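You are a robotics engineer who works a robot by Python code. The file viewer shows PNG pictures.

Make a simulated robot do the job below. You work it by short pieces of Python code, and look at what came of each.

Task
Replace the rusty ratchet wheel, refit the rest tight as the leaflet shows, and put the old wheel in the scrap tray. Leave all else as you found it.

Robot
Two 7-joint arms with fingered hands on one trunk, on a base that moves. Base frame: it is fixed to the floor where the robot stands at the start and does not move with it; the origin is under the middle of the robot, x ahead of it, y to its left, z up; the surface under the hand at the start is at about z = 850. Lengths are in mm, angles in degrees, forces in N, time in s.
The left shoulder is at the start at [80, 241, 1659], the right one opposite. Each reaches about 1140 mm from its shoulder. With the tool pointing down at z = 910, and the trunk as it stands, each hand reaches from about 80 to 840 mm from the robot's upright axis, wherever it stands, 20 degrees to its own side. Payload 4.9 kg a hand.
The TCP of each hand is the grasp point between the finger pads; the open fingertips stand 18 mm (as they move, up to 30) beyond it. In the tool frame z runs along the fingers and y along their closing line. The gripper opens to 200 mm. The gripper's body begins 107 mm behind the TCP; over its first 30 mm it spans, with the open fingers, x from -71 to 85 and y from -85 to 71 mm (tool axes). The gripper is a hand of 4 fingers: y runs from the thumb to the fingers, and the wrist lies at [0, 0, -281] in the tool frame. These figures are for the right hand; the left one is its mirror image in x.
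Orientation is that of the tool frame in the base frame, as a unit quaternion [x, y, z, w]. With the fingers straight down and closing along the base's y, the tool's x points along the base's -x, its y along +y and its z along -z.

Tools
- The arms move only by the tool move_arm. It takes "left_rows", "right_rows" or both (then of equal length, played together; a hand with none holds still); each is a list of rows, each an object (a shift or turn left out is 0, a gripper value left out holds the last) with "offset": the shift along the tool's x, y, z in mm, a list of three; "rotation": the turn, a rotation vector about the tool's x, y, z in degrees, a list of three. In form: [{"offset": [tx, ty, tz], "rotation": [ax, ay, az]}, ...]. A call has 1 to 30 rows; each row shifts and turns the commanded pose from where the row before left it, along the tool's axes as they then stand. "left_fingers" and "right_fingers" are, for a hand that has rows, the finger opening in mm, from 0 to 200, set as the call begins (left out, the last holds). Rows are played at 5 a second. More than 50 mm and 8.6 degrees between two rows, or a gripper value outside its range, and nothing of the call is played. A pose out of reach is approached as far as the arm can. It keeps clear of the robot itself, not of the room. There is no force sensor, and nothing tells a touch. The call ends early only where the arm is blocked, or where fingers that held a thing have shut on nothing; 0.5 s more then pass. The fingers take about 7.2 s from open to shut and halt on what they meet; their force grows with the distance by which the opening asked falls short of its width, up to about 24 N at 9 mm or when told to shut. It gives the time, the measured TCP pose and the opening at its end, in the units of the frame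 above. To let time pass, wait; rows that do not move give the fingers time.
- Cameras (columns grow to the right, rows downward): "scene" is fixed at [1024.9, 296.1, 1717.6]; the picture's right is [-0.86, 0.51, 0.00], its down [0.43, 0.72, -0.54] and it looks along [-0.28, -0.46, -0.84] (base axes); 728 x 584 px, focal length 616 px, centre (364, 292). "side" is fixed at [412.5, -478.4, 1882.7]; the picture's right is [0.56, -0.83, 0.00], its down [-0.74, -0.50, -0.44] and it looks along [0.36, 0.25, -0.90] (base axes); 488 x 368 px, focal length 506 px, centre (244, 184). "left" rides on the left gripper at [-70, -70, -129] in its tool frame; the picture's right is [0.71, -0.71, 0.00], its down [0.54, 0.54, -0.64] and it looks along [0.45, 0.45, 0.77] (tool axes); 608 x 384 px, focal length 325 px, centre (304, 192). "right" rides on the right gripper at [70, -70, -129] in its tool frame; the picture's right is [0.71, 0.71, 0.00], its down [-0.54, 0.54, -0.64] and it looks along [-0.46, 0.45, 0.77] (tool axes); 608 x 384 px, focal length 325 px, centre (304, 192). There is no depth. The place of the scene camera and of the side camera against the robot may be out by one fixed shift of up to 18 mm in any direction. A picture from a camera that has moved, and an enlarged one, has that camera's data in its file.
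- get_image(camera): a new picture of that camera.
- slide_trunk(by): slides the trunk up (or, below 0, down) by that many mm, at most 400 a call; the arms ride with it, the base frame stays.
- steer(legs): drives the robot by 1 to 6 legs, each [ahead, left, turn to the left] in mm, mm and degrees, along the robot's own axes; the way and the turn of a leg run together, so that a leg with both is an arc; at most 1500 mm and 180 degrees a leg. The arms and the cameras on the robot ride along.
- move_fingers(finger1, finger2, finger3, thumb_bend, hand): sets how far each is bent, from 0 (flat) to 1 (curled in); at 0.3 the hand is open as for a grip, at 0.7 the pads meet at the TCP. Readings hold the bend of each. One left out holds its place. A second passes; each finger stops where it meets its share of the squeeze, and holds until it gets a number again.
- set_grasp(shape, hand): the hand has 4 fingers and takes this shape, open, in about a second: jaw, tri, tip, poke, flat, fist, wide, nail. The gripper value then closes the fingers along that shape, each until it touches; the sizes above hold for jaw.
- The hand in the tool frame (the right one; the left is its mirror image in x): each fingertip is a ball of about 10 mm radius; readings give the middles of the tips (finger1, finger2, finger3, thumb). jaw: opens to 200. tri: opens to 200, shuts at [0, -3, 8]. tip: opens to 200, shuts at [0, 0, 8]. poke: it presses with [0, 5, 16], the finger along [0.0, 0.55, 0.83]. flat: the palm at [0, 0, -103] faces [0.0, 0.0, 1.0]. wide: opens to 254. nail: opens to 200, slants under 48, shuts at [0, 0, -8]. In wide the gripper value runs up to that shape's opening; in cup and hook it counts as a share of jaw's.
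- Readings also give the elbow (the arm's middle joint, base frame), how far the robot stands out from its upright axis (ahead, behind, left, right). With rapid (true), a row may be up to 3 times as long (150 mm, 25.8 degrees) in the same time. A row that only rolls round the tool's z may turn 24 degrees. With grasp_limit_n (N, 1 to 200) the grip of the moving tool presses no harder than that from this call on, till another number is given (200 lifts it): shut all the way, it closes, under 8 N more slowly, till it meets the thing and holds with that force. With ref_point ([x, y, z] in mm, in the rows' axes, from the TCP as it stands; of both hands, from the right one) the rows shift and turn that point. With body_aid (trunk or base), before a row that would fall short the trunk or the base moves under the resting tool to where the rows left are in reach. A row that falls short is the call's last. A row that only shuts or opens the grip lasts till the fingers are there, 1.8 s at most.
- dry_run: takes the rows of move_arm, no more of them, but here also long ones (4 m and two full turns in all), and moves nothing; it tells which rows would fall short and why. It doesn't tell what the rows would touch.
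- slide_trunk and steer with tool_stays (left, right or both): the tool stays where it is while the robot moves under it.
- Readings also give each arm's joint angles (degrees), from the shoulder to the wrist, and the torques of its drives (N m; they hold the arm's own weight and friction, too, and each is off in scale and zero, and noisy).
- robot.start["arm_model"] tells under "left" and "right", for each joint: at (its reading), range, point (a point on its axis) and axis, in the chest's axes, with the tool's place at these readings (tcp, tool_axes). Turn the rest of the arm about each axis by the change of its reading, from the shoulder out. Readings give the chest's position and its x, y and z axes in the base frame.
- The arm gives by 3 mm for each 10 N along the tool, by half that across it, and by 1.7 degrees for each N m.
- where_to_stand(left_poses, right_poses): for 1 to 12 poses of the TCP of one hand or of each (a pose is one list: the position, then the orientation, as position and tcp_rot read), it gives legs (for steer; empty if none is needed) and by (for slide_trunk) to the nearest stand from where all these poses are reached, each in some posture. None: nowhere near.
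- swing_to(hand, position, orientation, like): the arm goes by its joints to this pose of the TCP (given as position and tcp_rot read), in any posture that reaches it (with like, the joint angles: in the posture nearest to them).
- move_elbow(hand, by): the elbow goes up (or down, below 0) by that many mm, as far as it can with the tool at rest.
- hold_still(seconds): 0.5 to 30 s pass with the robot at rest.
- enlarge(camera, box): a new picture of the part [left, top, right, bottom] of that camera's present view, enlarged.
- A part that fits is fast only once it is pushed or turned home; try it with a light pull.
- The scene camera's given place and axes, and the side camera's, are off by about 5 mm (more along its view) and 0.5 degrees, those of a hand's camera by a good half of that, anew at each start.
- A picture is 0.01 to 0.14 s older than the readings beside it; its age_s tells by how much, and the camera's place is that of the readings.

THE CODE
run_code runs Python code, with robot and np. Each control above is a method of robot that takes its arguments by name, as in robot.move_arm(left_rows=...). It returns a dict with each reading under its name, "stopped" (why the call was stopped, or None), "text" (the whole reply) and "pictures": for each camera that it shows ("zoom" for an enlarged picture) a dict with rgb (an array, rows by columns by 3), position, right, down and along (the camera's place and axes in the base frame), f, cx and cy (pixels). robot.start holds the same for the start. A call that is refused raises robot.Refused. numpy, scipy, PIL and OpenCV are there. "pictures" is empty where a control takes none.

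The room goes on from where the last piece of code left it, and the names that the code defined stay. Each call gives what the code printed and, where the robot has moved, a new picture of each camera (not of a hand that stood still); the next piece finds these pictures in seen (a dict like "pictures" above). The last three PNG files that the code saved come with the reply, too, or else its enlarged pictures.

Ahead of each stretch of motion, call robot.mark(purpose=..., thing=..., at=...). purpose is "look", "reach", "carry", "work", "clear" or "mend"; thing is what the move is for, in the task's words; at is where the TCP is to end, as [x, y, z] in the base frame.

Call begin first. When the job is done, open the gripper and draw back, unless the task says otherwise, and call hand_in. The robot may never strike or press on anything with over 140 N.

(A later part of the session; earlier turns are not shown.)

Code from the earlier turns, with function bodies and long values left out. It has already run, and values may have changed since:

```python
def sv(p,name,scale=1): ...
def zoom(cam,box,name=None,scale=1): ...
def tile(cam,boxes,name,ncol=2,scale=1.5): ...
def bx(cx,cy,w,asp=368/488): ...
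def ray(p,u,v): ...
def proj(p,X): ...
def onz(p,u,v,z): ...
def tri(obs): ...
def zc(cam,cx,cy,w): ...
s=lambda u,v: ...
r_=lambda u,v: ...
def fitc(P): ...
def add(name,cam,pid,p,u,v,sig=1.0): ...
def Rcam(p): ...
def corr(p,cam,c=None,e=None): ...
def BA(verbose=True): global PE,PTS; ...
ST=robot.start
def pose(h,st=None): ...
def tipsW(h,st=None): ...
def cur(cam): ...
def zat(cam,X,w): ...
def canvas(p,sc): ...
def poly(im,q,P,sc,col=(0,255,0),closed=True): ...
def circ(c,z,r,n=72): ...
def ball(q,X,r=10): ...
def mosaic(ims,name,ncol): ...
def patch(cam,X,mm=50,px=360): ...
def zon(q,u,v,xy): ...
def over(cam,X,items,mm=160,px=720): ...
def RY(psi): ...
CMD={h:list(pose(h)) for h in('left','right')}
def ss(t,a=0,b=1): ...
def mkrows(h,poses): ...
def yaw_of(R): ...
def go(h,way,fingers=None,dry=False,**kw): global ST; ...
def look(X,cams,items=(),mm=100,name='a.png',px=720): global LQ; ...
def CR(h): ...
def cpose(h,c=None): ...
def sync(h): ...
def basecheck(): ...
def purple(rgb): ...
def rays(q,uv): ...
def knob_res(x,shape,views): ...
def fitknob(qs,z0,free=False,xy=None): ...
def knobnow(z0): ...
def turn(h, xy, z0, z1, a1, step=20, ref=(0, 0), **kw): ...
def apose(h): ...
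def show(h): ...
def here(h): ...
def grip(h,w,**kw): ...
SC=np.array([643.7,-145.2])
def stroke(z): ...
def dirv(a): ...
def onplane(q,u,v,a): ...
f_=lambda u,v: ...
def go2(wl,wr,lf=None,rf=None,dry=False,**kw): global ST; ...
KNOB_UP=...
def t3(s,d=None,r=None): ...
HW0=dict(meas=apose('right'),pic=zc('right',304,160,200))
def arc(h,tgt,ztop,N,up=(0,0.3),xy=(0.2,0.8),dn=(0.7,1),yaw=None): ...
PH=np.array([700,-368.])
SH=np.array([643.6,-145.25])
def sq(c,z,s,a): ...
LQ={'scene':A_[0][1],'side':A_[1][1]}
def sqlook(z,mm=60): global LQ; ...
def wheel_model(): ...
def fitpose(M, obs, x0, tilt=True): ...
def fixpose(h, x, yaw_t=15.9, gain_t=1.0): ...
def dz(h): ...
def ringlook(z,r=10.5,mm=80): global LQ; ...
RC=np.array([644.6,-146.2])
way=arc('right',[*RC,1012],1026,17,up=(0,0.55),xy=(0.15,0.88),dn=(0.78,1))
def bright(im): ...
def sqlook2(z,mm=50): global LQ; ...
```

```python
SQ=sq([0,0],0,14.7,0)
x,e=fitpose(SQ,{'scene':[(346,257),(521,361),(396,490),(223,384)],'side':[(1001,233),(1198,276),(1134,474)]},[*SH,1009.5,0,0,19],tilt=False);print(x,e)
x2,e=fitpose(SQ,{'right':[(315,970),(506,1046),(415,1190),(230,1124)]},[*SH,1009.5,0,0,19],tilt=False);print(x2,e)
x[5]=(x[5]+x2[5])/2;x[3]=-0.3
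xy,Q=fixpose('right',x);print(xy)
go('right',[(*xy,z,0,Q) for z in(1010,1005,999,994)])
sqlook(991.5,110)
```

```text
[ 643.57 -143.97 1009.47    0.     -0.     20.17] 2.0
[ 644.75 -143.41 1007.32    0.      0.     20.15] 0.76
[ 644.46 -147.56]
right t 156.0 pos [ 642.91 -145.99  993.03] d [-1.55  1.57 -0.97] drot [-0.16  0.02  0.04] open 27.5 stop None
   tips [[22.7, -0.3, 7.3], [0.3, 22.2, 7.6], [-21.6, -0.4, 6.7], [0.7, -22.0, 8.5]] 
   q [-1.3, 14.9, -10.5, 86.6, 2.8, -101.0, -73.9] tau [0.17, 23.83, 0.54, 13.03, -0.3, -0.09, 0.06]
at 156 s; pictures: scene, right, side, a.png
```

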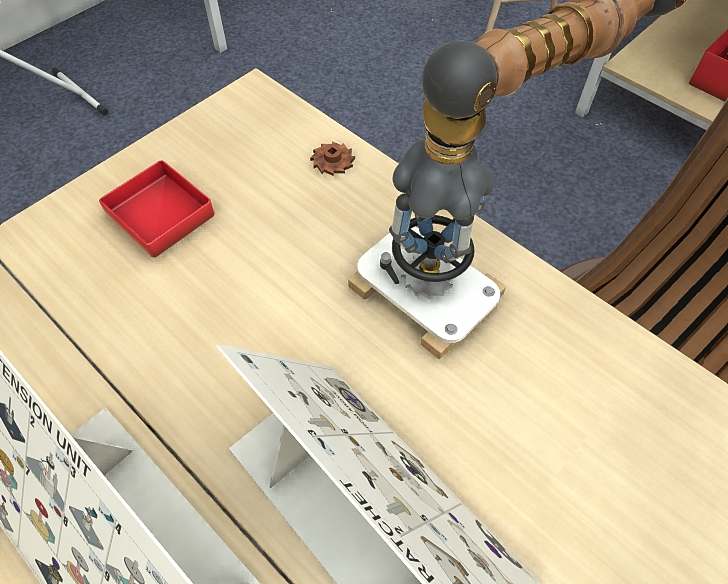

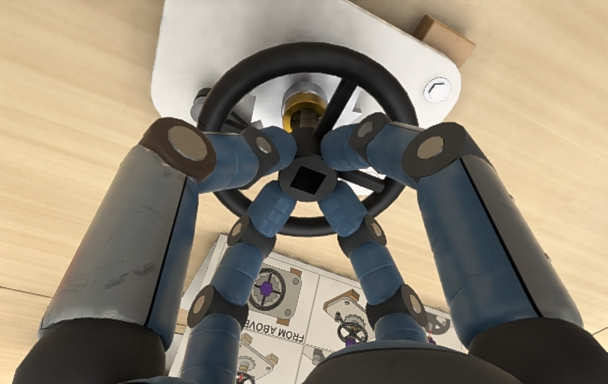

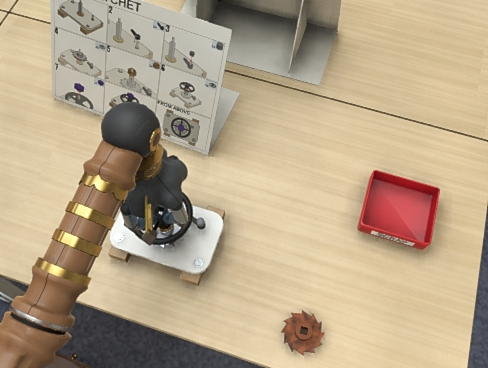

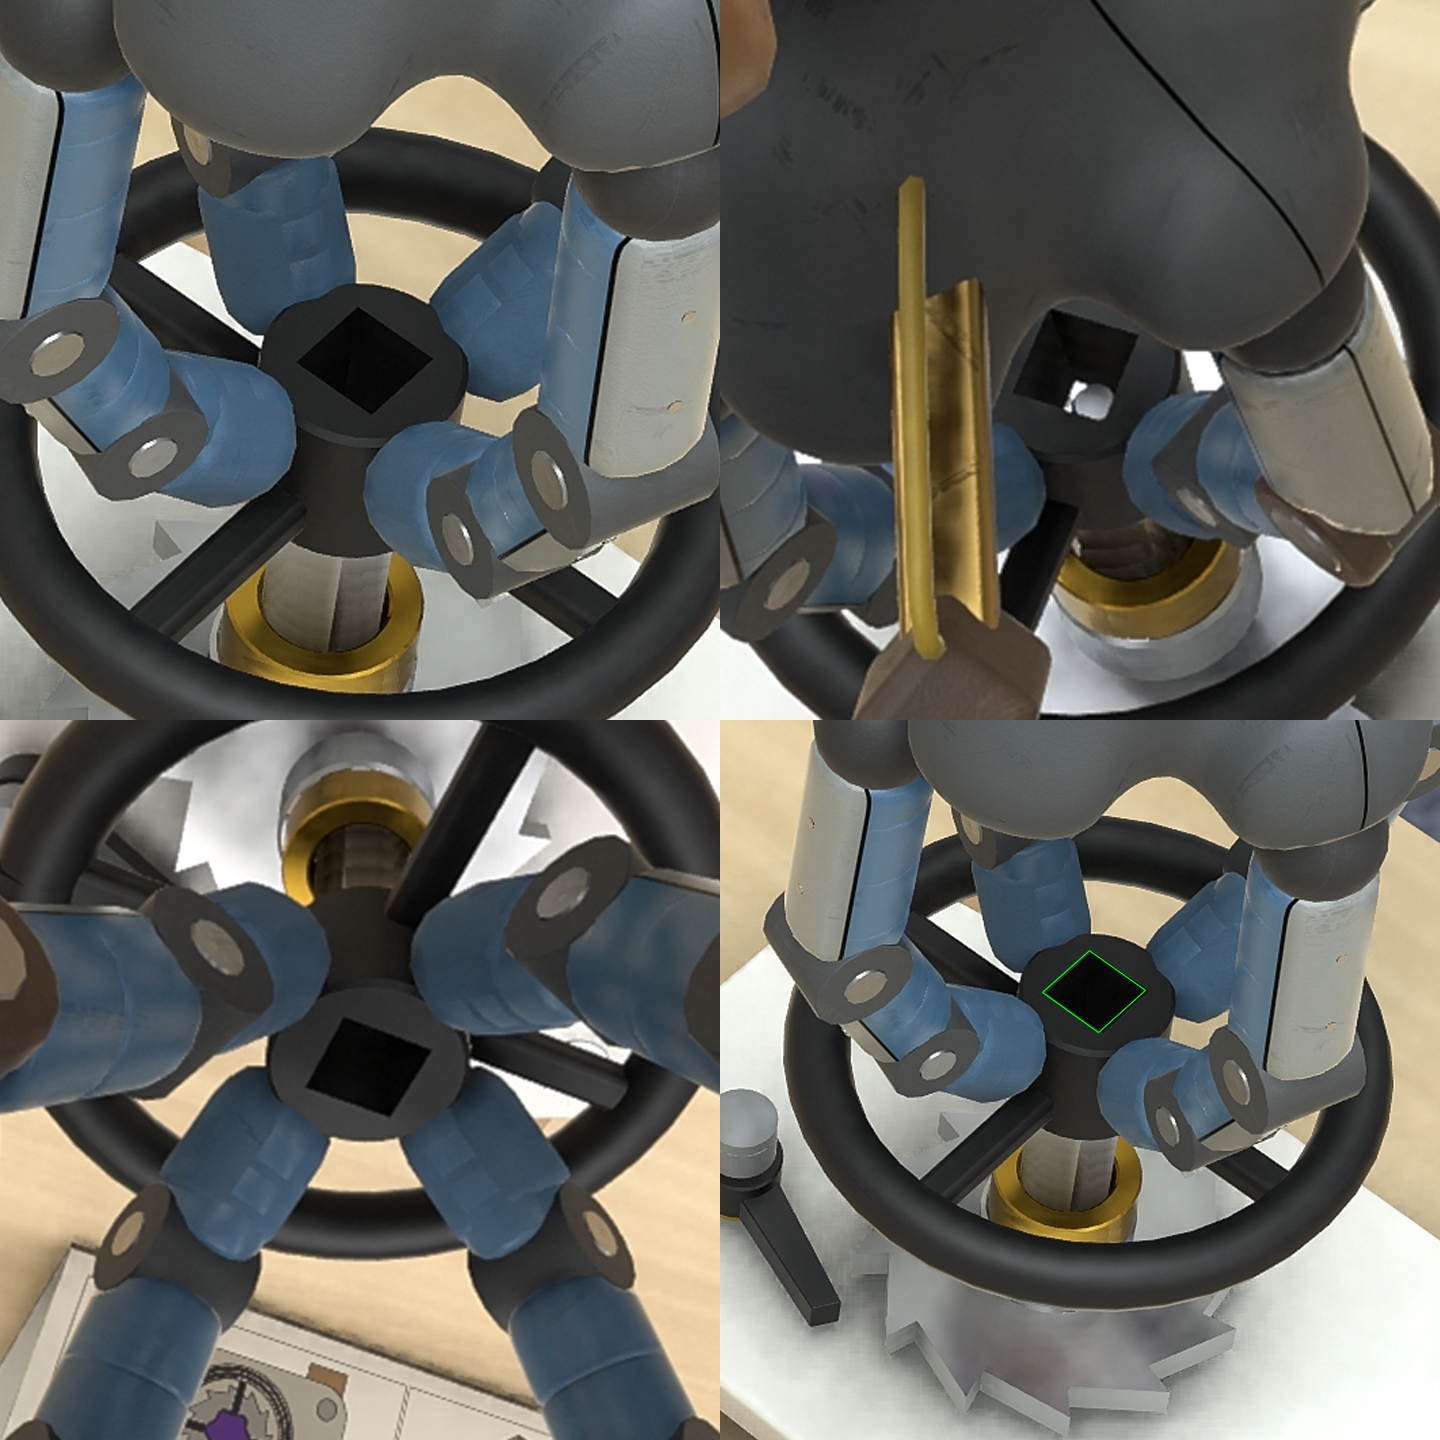

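```python
xy=xy+[0.4,-0.3]
go('right',[(*xy,z,0,Q) for z in(992,989,986,983)])
if dz('right')<1.5 and not ST['stopped']:
    go('right',[(*xy,z,0,Q) for z in(979,974,969,965,962,959)])
sqlook(958.5,110)
```

```text
right t 157.6 pos [ 643.14 -146.55  982.6 ] d [-1.72  1.31 -0.4 ] drot [-0.13  0.06  0.06] open 27.9 stop None
   tips [[22.7, -0.3, 7.3], [0.3, 22.2, 7.6], [-21.6, -0.4, 6.7], [-0.1, -22.1, 7.2]] 
   q [-1.3, 15.0, -10.5, 85.1, 2.8, -99.6, -74.0] tau [0.74, 25.11, 0.53, 13.52, -0.18, 0.31, 0.01]
right t 159.1 pos [ 644.47 -145.92  960.68] d [-0.4   1.94  1.68] drot [-0.12 -0.02  0.03] open 27.9 stop None
   tips [[23.6, 0.9, 7.3], [0.3, 22.2, 7.6], [-21.6, -0.4, 6.7], [-0.1, -22.1, 7.2]] 
   q [-1.3, 14.9, -10.5, 82.0, 2.8, -96.5, -74.0] tau [0.69, 24.27, 0.37, 12.9, -0.5, 0.73, 0.01]
at 159 s; pictures: scene, right, side, a.png
```

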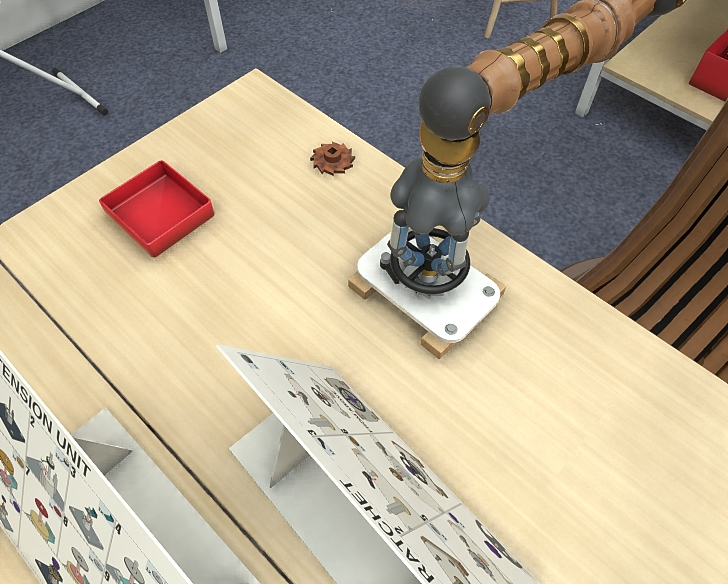

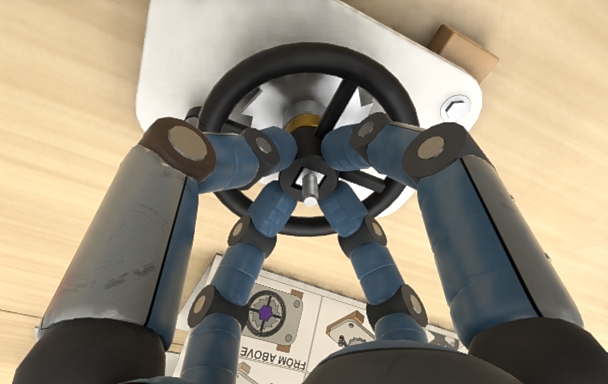

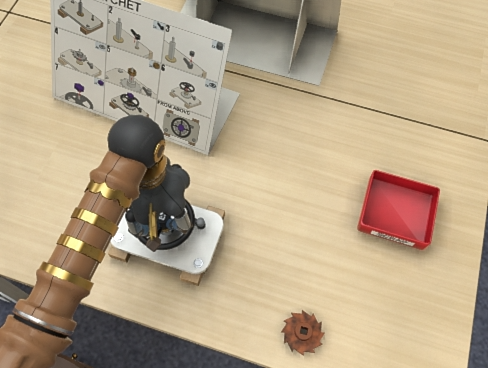

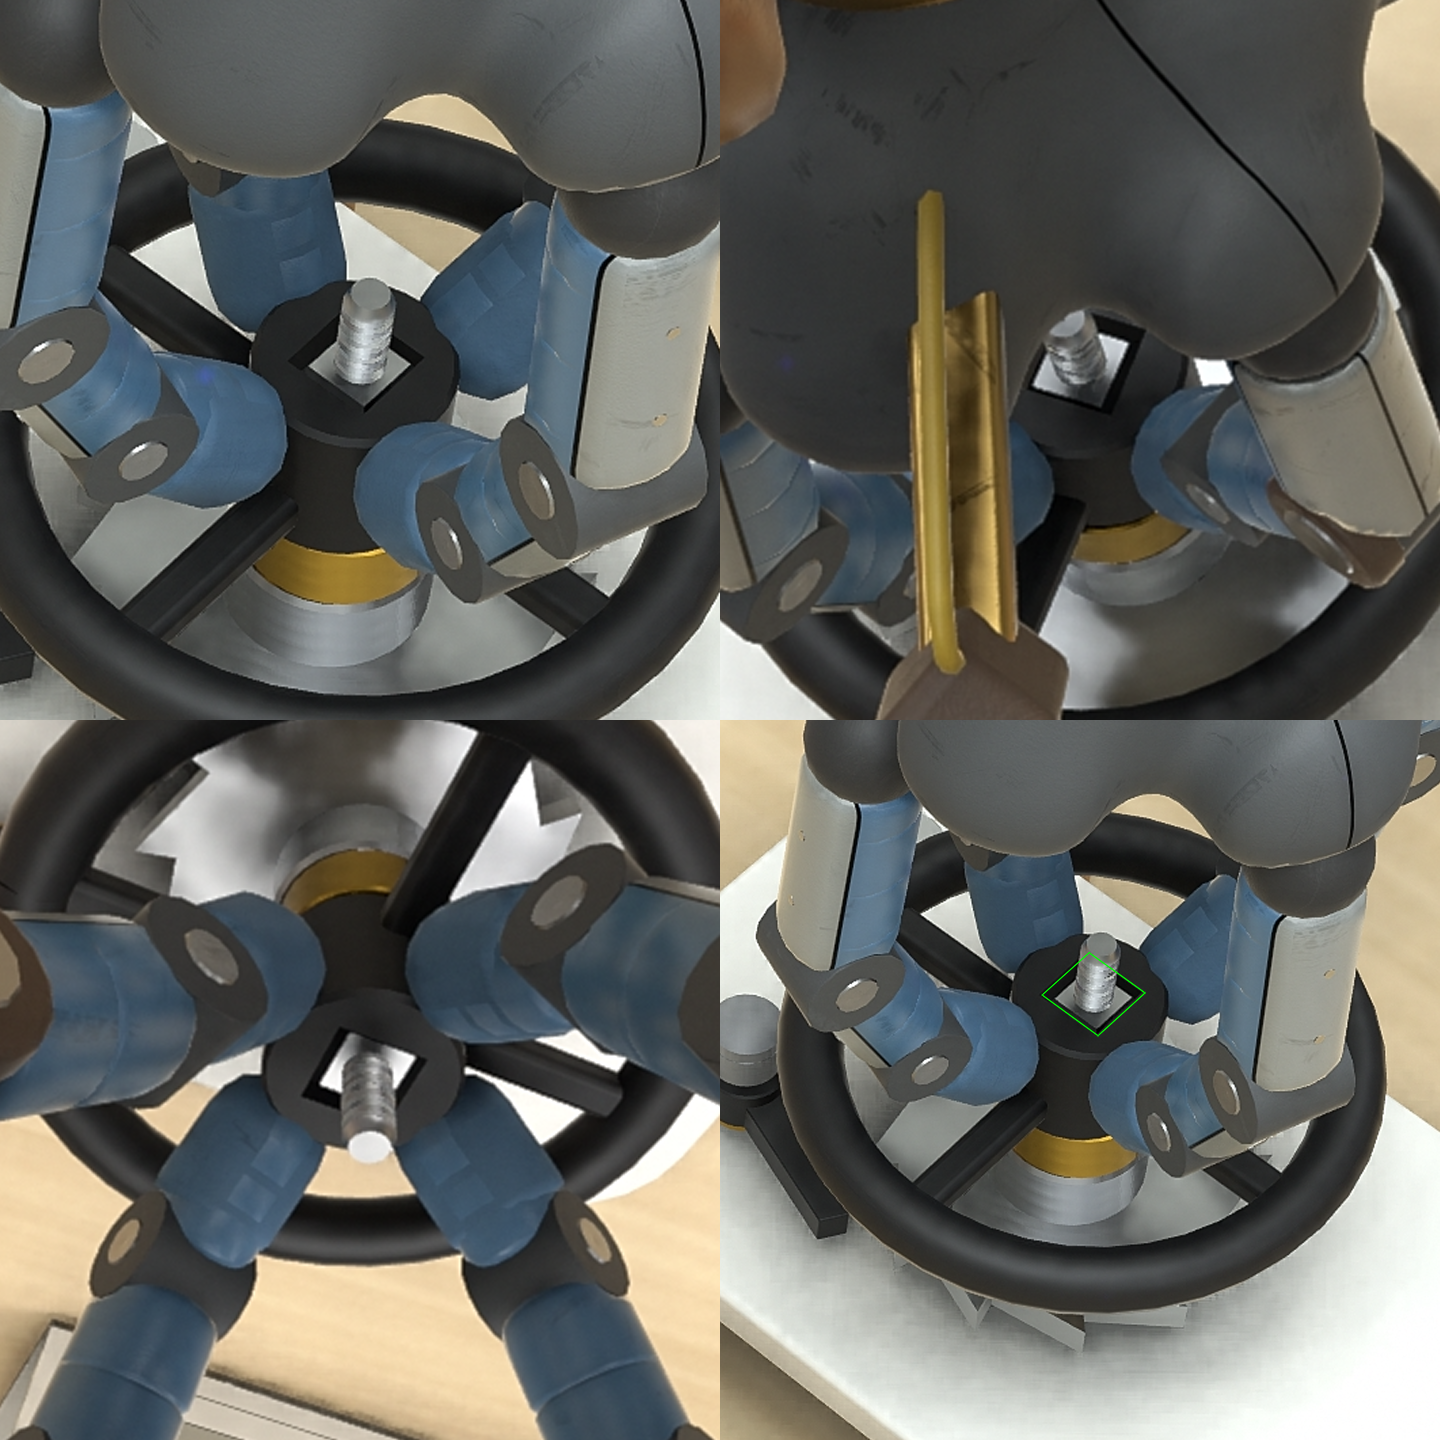

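```python
robot.mark(purpose='clear',thing='hand wheel',at=[631,-492,930])
grip('right',50)
N=27
KC=KNOB_UP['cmd'][0][:2].copy();print(KC)
wr=arc('right',[631.3,-492,930],1006,N,up=(0,0.2),xy=(0.15,0.62),dn=(0.4,0.72))
wl=arc('left',[*KC,1008],1030,N,up=(0.3,0.7),xy=(0.14,0.86),dn=(0.8,1))
go2(wl,wr,dry=True)
robot.mark(purpose='carry',thing='knob',at=[644,-144.5,990])
go2(wl,wr)
knobnow(1007)
now=zc('left',312,140,200)['rgb'].astype(float);ref=KNOB_UP['pic']['rgb'].astype(float)
mix=np.stack([now.mean(2),ref.mean(2),ref.mean(2)],2).astype(np.uint8)
mosaic([over(c,[*SH,985],[],100)[0] for c in('scene','side','left')]+[bright(mix)],'a.png',2)
```

```text
right t 160.4 pos [ 644.36 -146.4   959.44] d [-0.5   1.46  0.44] drot [-0.17 -0.05  0.17] open 50.9 stop None
   tips [[35.3, 0.3, 8.2], [-0.3, 34.8, 7.5], [-34.8, -0.8, 7.6], [0.1, -33.5, 7.5]] 
   q [-1.3, 14.9, -10.5, 81.9, 2.8, -96.2, -74.1] tau [0.38, 22.45, 0.07, 12.21, -0.18, -0.19, 0.04]
[ 644.85 -144.3 ]
every row is in reach
left fingertips at the last pose, as now bent (base frame): [[664.0, -125.0, 999.0], [625.0, -124.0, 1000.0], [624.0, -165.0, 999.0], [664.0, -164.0, 1000.0]]
right fingertips at the last pose, as now bent (base frame): [[595.0, -491.0, 922.0], [631.0, -456.0, 922.0], [666.0, -491.0, 922.0], [631.0, -525.0, 922.0]]
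left t 166.9 pos [ 643.18 -143.6  1006.94] d [-1.67  0.7  -1.06] drot [-0.1  -0.11  0.09] open 39.3 stop None
   tips [[-26.6, 0.4, 8.0], [-0.8, 27.8, 7.3], [28.8, 0.6, 7.7], [0.0, -27.9, 7.4]] 
   q [-39.4, 30.5, 8.6, 65.1, -4.4, -94.9, 165.7] tau [0.74, 26.94, -1.62, 14.17, 0.03, -0.04, -0.1]
right t 166.9 pos [ 630.19 -490.37  929.94] d [-1.11  1.63 -0.06] drot [ 0.07 -0.   -0.09] open 50.7 stop None
   tips [[35.3, -0.3, 8.0], [-0.3, 34.8, 7.5], [-34.8, -0.8, 7.6], [0.1, -33.5, 7.5]] 
   q [24.9, 19.1, -0.7, 71.9, 0.3, -90.7, -114.1] tau [0.33, 25.64, -0.44, 12.66, -0.31, -0.02, 0.06]
knob scene (array([1005.41,   57.94]), 0.19) left (array([1006.69,   54.8 ]), 0.15) all free (array([ 643.81, -143.54, 1007.13,   54.52]), 0.24)
at 167 s; pictures: scene, right, left, side, a.png
```

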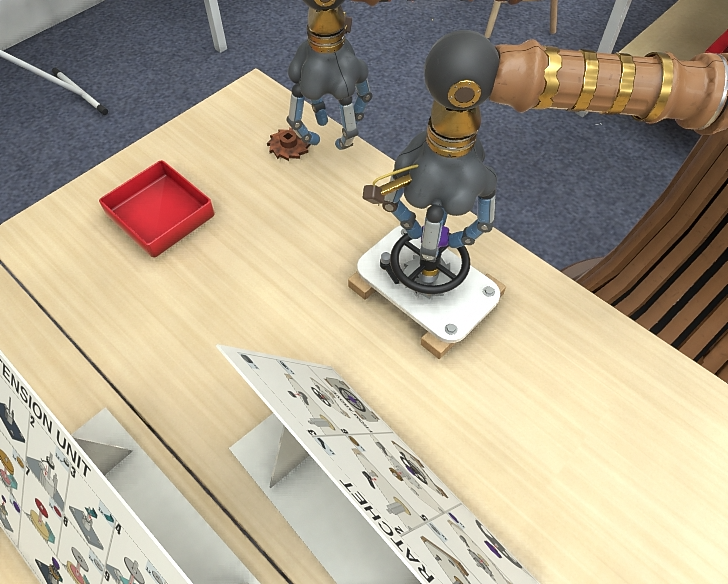

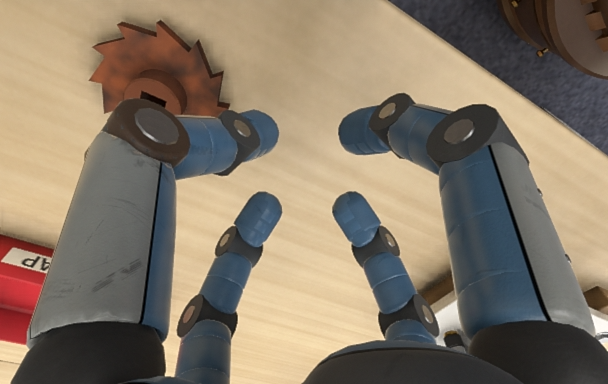

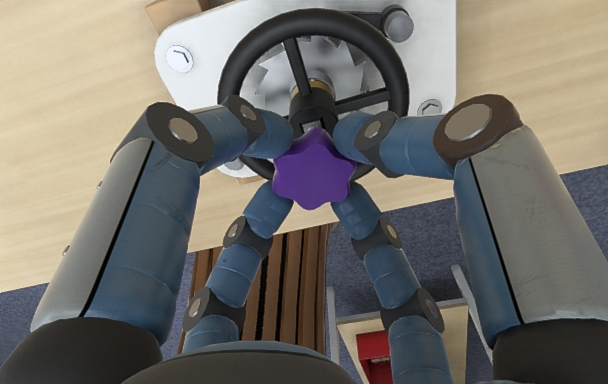

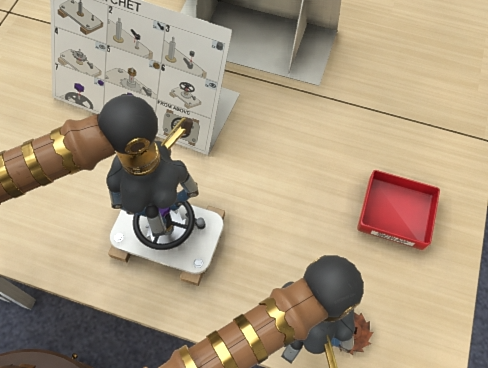

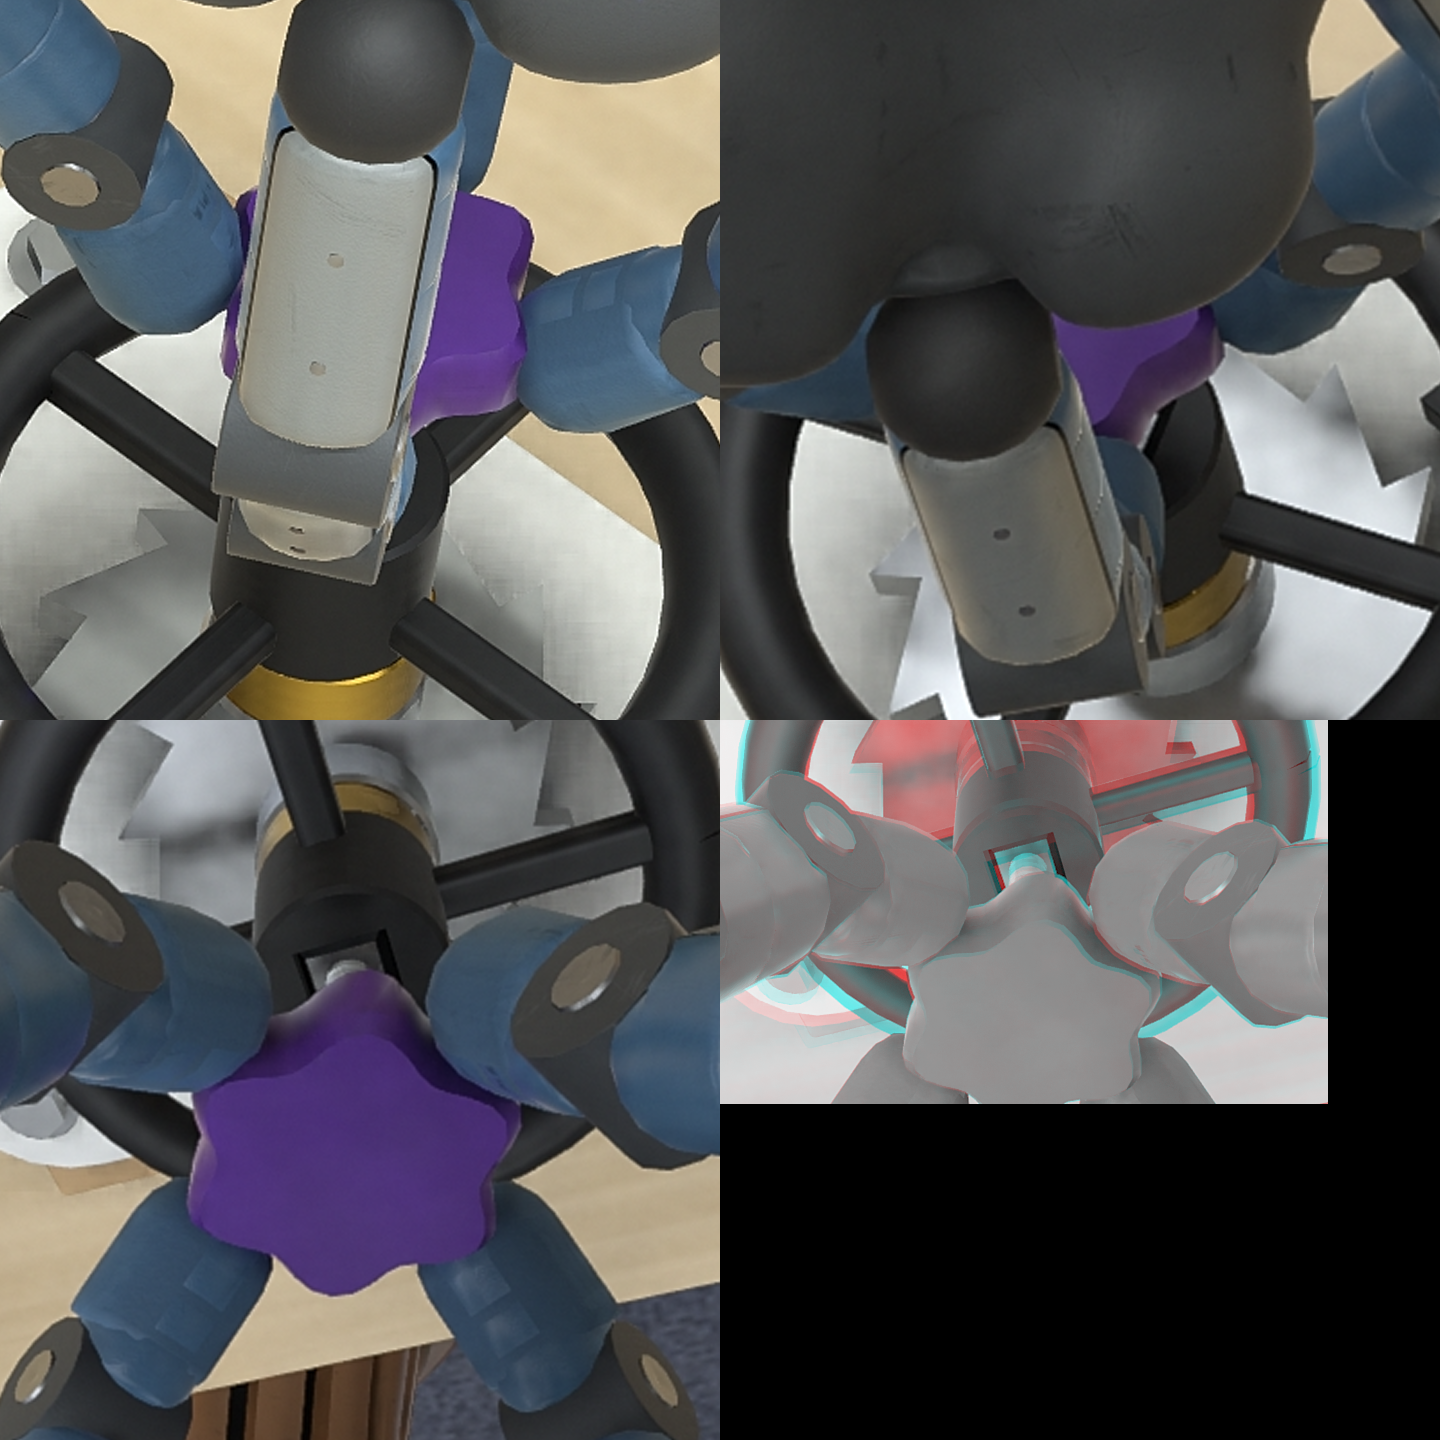

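```python
qa=corr(patch('scene',np.array([643.8,-145.1,975]),100,720),'scene');qb=corr(patch('scene',np.array([*SH,985]),100,720),'scene')
for (a,b,c,h) in(((327,292),(342,174),(336,259),88),((310,398),(324,285),(318,368),68)):
    A=onz(qa,*a,991.9+h);B=onz(qa,*b,1013.9+h);C=onz(qb,*c,1008+h);print('up-free',B-A,'now-free',C-A)
ims=[];TP=[]
for n in('boltFL','boltNR','cap'):
    pp=patch('left',PTS[n],50);im=pp['rgb'].copy();poly(im,corr(pp,'left'),circ(PTS[n],PTS[n][2],{'b':10,'c':8}[n[0]]),1);ims.append(im);TP.append((n,pp))
pk=patch('left',np.array([*SH,1006]),50);im=bright(pk['rgb']);poly(im,corr(pk,'left'),circ(SH,1006,21),1);ims.append(im)
mosaic(ims,'a.png',4)
qs=cur('scene');OW=onz(qs,288,138,874);print(OW)
look(OW,['scene','side'],[],200,name='b.png')
```

```text
up-free [-0.01 -0.48 22.  ] now-free [-0.01  0.79 16.1 ]
up-free [ 0.03 -0.47 22.  ] now-free [ 0.09  0.83 16.1 ]
[ 688.22 -564.76  874.  ]
at 167 s; pictures: a.png, b.png
```

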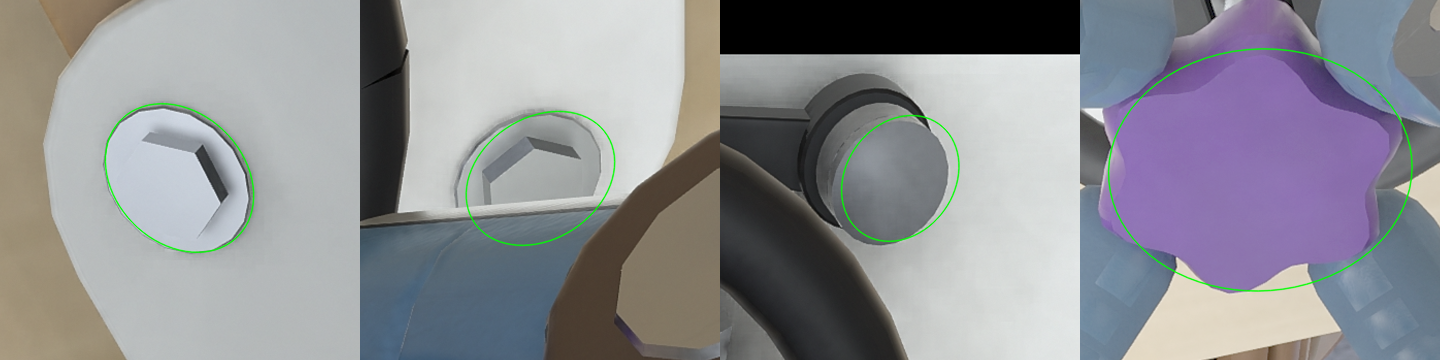

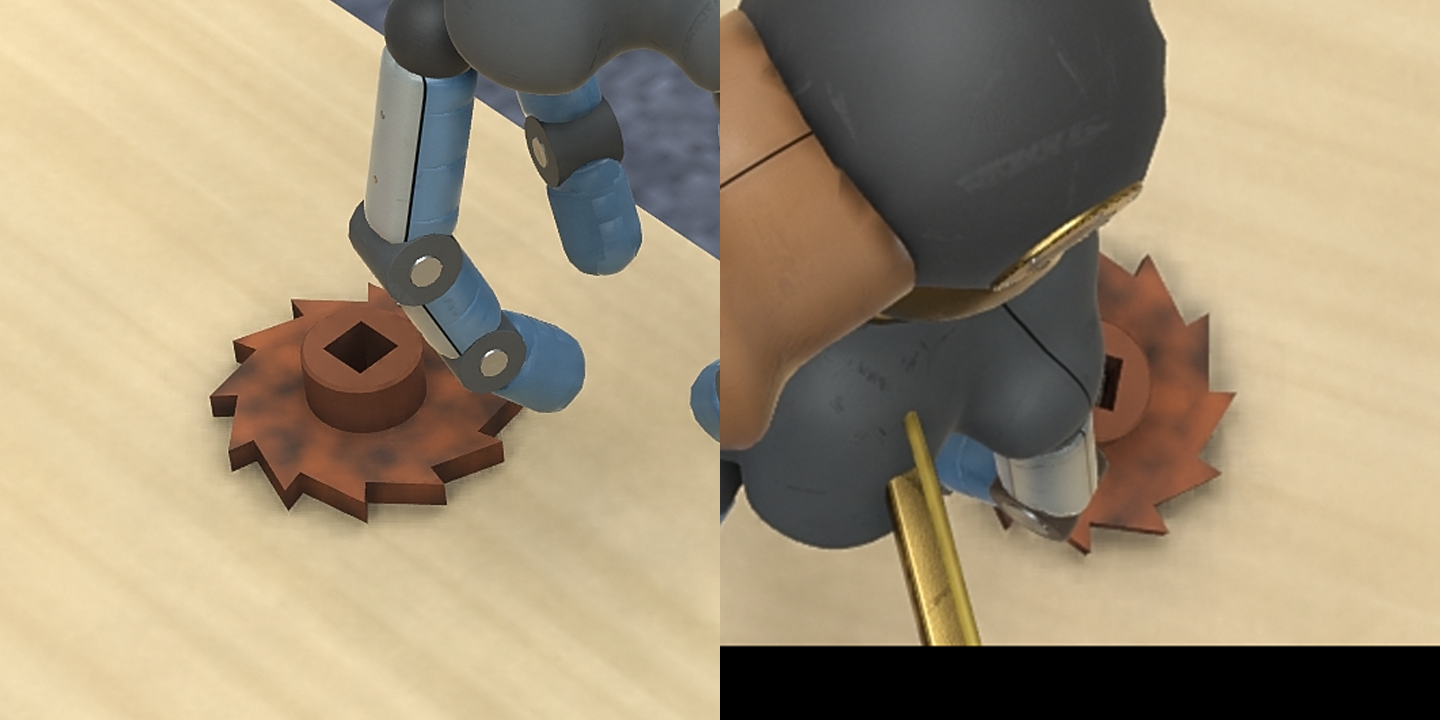

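```python
KC=np.array([644.75,-144.85])
go('left',[(*KC,z,44) for z in(1005,1002,999.5,997,994.5)])
knobnow(994)
if dz('left')<1.2:
    go('left',[(*KC,z,44) for z in(992,990,988)])
    knobnow(989)
look([*SH,975],['scene','left'],[],100)
```

```text
left t 168.3 pos [ 643.31 -143.76  993.28] d [-1.44  1.09 -1.22] drot [-0.12 -0.14  0.09] open 39.3 stop None
   tips [[-26.6, 0.4, 8.0], [-0.8, 27.8, 7.3], [28.8, 0.6, 7.7], [0.0, -27.9, 7.4]] 
   q [-39.4, 30.6, 8.7, 63.1, -4.4, -93.0, 165.8] tau [0.72, 27.0, -1.69, 14.13, -0.15, 0.03, -0.13]
knob scene (array([993.32,  54.88]), 0.28) left (array([994.84,  51.17]), 0.28) all free (array([ 643.38, -144.3 ,  994.75,   52.77]), 0.3)
left t 169.3 pos [ 643.84 -145.04  987.82] d [-0.91 -0.19 -0.18] drot [-0.08 -0.25  0.09] open 39.5 stop None
   tips [[-26.6, 0.4, 8.0], [0.2, 26.5, 7.6], [28.9, -0.9, 6.2], [0.0, -27.9, 7.4]] 
   q [-39.4, 30.6, 8.7, 62.2, -4.5, -92.1, 165.8] tau [-0.33, 24.5, -1.68, 12.37, 0.34, -0.3, -0.03]
knob scene (array([988.4 ,  53.58]), 0.35) left (array([986.64,  54.33]), 0.4) all free (array([ 643.5 , -145.36,  986.73,   54.19]), 0.27)
at 169 s; pictures: scene, left, side, a.png
```

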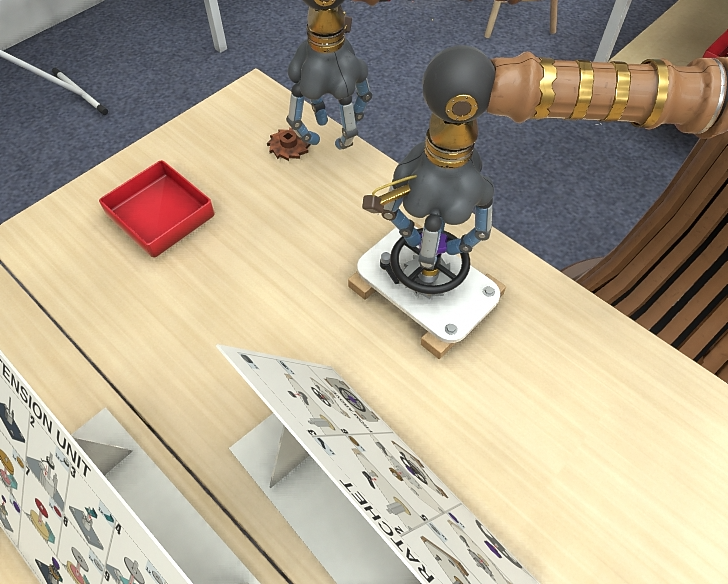

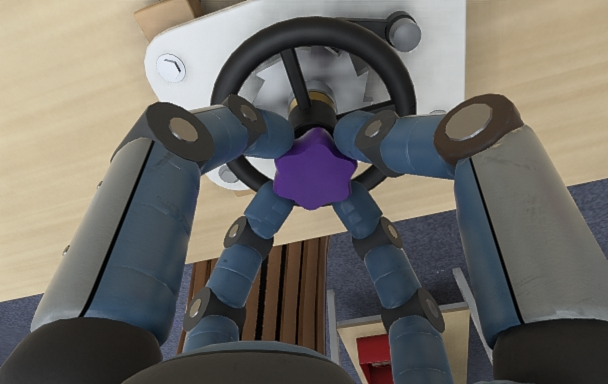

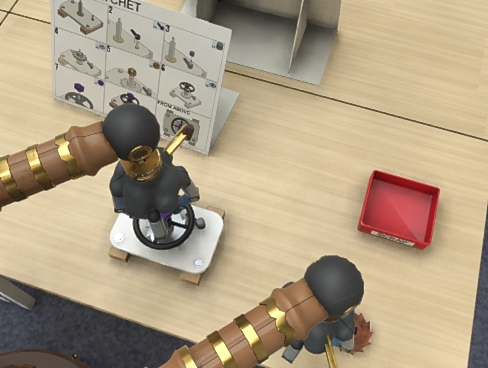

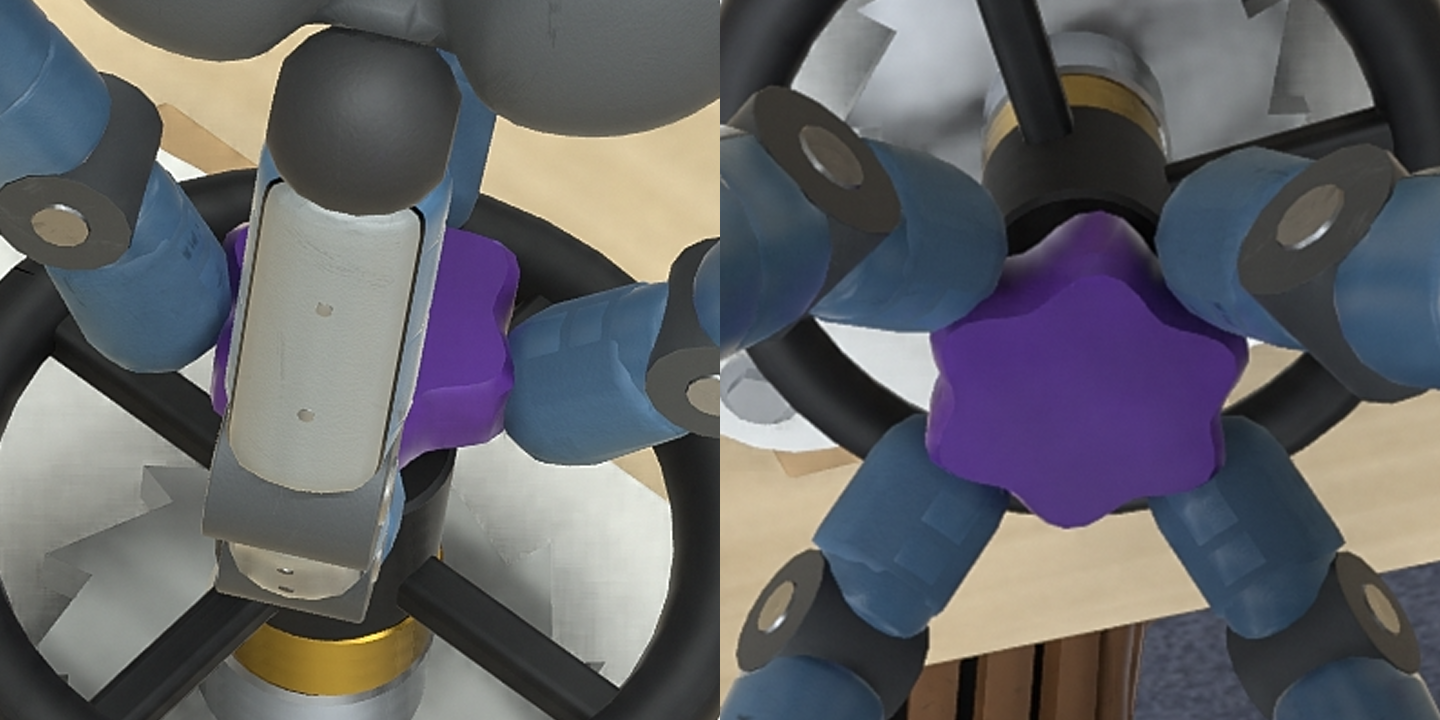

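```python
robot.mark(purpose='work',thing='knob',at=[644,-145,986.5])
turn('left',SC,987.7,986.4,-290,step=18,ref=(1.15,-0.2),rapid=True)
knobnow(987)
mosaic([over('left',[*SH,975],[],100)[0],over('scene',[*SH,975],[],100)[0]]+basecheck(),'a.png',2)
```

```text
left t 173.7 pos [ 642.98 -143.99  985.64] d [-0.92  0.06 -0.76] drot [ 0.24 -0.31  0.05] open 39.8 stop None
   tips [[-25.8, 0.1, 7.9], [0.2, 26.5, 7.6], [28.9, -0.9, 6.2], [0.0, -27.9, 7.4]] 
   q [-6.6, 38.8, -55.1, 62.1, 30.5, -87.0, -146.8] tau [1.56, 22.53, 4.85, 10.0, -0.1, -0.67, -0.18]
knob scene (array([987.11,  21.25]), 0.4) left (array([985.94,  19.82]), 0.27) all free (array([ 643.99, -144.62,  987.69,   20.84]), 0.28)
at 174 s; pictures: scene, left, side, a.png
```

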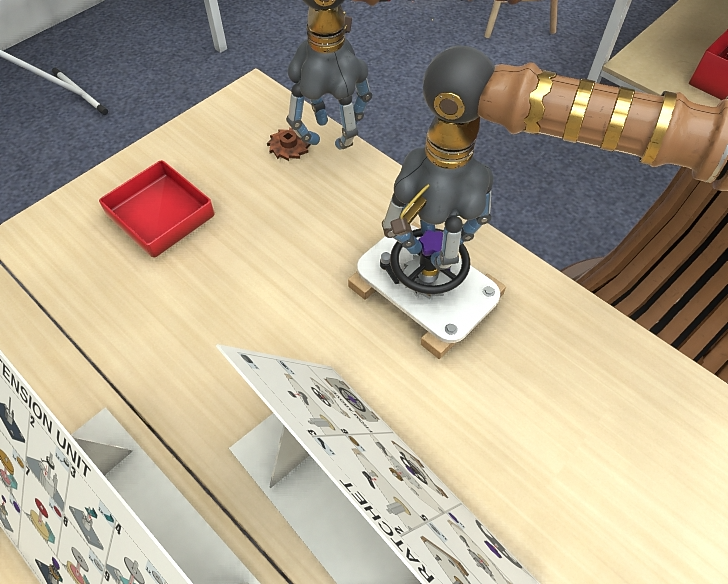

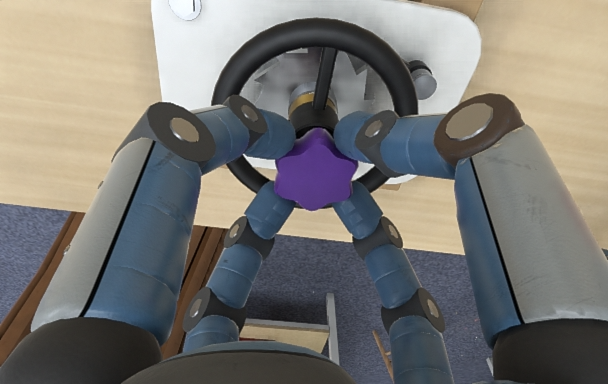

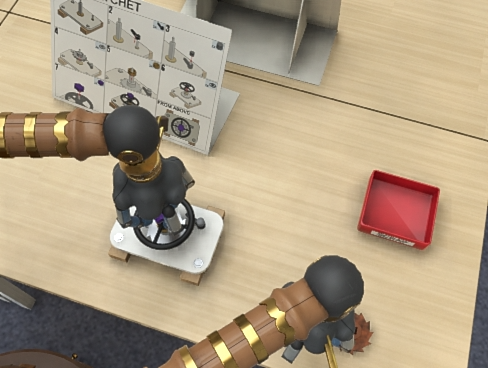

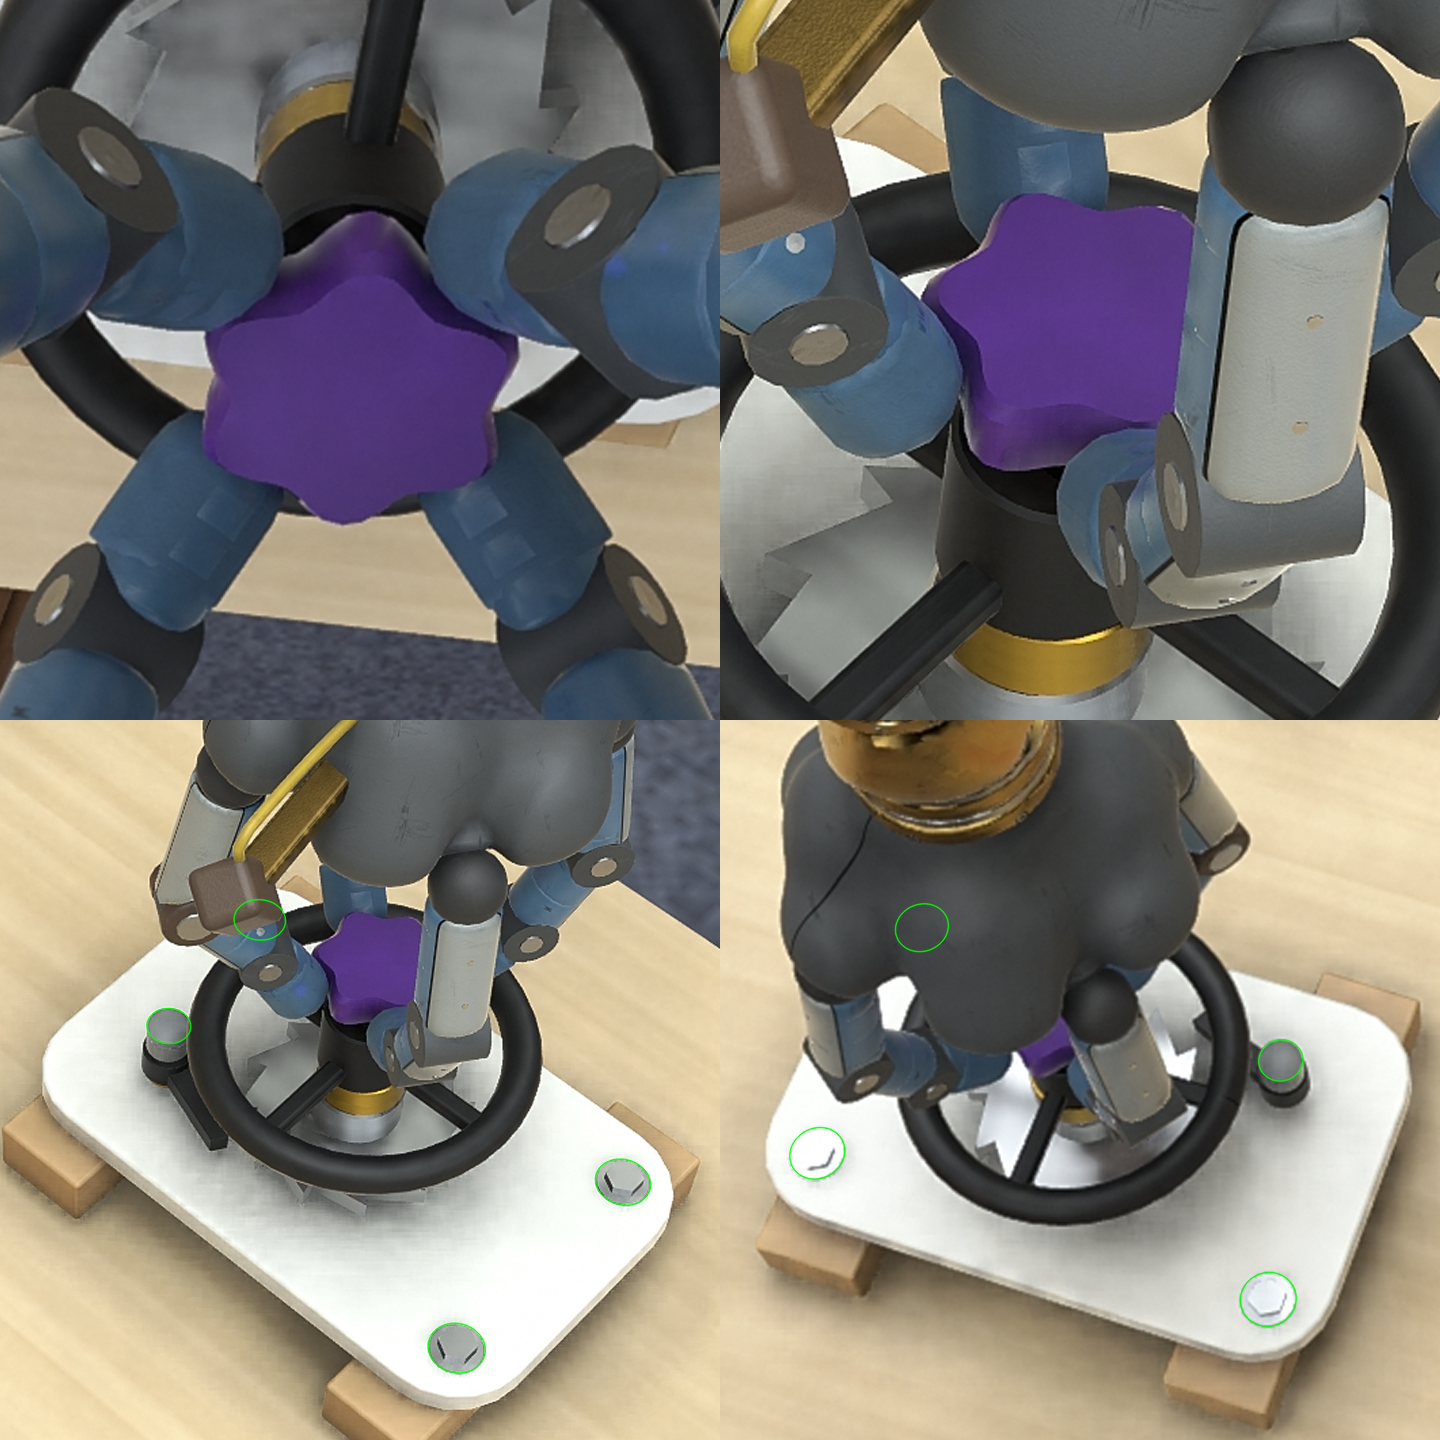

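```python
def regrip(z,a=44,lim=18):
    robot.mark(purpose='reach',thing='knob',at=[644,-145,z])
    grip('left',56)
    turn('left',SC,CMD['left'][0][2],z,a,step=23,rapid=True)
    grip('left',0,grasp_limit_n=lim)
    robot.mark(purpose='work',thing='knob',at=[644,-145,z-1.2])
    T=np.array(ST['left_fingertips']);return ((T[0,0]+T[2,0])/2,(T[1,1]+T[3,1])/2)
for z in(986.6,985.5):
    ref=regrip(z)
    turn('left',SC,z,z-1.3,-290,step=22,ref=ref,rapid=True)
    knobnow(z-1)
    if abs(ST['left_joint torques'][6]+0.12)>0.2 or ST['stopped']: break
mosaic([over('left',[*SH,975],[],100)[0],over('scene',[*SH,975],[],100)[0]],'a.png',2)
```

```text
left t 174.8 pos [ 643.13 -143.57  985.6 ] d [-0.78  0.48 -0.8 ] drot [ 0.2  -0.22  0.05] open 57.6 stop None
   tips [[-36.8, 0.0, 7.9], [0.0, 37.6, 7.9], [38.1, -1.5, 8.2], [-0.6, -38.4, 8.5]] 
   q [-6.5, 38.8, -55.1, 62.0, 30.5, -87.0, -146.8] tau [0.33, 26.09, 6.32, 11.95, -0.15, -0.05, -0.09]
left t 178.4 pos [ 642.34 -144.6   984.78] d [-1.36  0.6  -1.82] drot [ 0.24 -0.02  0.5 ] open 57.5 stop None
   tips [[-38.4, -0.6, 7.9], [0.0, 37.6, 7.9], [38.0, -0.8, 8.4], [-0.6, -38.4, 8.5]] 
   q [-39.7, 30.7, 9.1, 61.8, -4.9, -92.0, 166.3] tau [0.54, 26.18, -1.74, 13.8, -0.21, -0.13, -0.09]
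left t 180.5 pos [ 642.83 -143.98  984.12] d [-0.87  1.22 -2.48] drot [ 0.32 -0.12  0.15] open 41.2 stop None
   tips [[-27.2, 0.0, 8.1], [-0.6, 26.2, 7.6], [27.8, -0.3, 6.7], [1.1, -29.1, 6.7]] 
   q [-39.6, 30.7, 8.9, 61.7, -4.9, -91.9, 165.9] tau [0.32, 29.25, -1.7, 16.26, 0.03, 0.02, 0.03]
left t 184.3 pos [ 642.58 -144.9   983.43] d [ 0.14 -0.48 -1.87] drot [ 0.03 -0.09 -0.1 ] open 40.5 stop None
   tips [[-27.6, -1.7, 7.6], [1.0, 25.9, 6.9], [27.4, -1.8, 6.8], [1.1, -29.1, 6.7]] 
   q [-6.8, 38.5, -54.6, 61.8, 30.3, -86.9, -147.2] tau [0.54, 26.42, 6.25, 13.76, 0.39, -0.43, -0.07]
knob scene (array([985.87,  48.53]), 0.42) left (array([986.02,  47.45]), 0.24) all free (array([ 643.94, -145.15,  986.16,   47.78]), 0.27)
left t 186.2 pos [ 640.02 -145.09  983.5 ] d [-2.42 -0.66 -1.8 ] drot [0.06 0.04 0.16] open 56.0 stop None
   tips [[-37.3, -0.6, 8.0], [0.7, 36.7, 7.4], [37.0, -0.3, 8.0], [-0.6, -37.9, 8.1]] 
   q [-6.9, 38.5, -54.5, 61.9, 30.3, -86.9, -147.0] tau [0.56, 25.81, 5.66, 11.71, -0.29, 0.0, -0.09]
left t 189.9 pos [ 642.57 -145.29  982.6 ] d [-1.13 -0.09 -2.9 ] drot [ 0.2  -0.25  0.18] open 56.0 stop None
   tips [[-37.3, -0.6, 8.0], [0.7, 36.7, 7.4], [37.0, -0.3, 8.0], [-0.6, -37.9, 8.1]] 
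   q [-40.0, 30.7, 9.5, 61.6, -5.1, -91.5, 165.9] tau [0.95, 25.75, -1.79, 14.59, -0.16, 0.0, -0.21]
left t 191.5 pos [ 642.85 -145.96  982.97] d [-0.85 -0.76 -2.53] drot [ 0.08 -0.12  0.19] open 40.0 stop None
   tips [[-28.1, 0.2, 7.6], [1.4, 26.6, 7.4], [27.9, -0.3, 6.2], [0.0, -27.8, 6.8]] 
   q [-39.9, 30.7, 9.5, 61.5, -5.0, -91.5, 165.7] tau [0.99, 25.95, -1.56, 14.61, -0.23, -0.47, -0.15]
left t 195.4 pos [ 643.68 -145.3   981.42] d [ 0.58 -0.21 -2.78] drot [-0.04 -0.11 -0.43] open 39.9 stop None
   tips [[-28.1, 0.2, 7.6], [0.6, 28.2, 7.1], [27.9, -0.3, 6.2], [0.0, -27.8, 6.8]] 
   q [-7.0, 38.5, -54.4, 61.5, 30.2, -86.4, -147.6] tau [1.39, 23.86, 5.06, 9.64, -0.42, -1.61, -0.09]
knob scene (array([984.78,  16.34]), 0.42) left (array([983.27,  16.79]), 0.42) all free (array([ 643.54, -145.33,  984.39,   16.58]), 0.29)
at 195 s; pictures: scene, left, side, a.png
```

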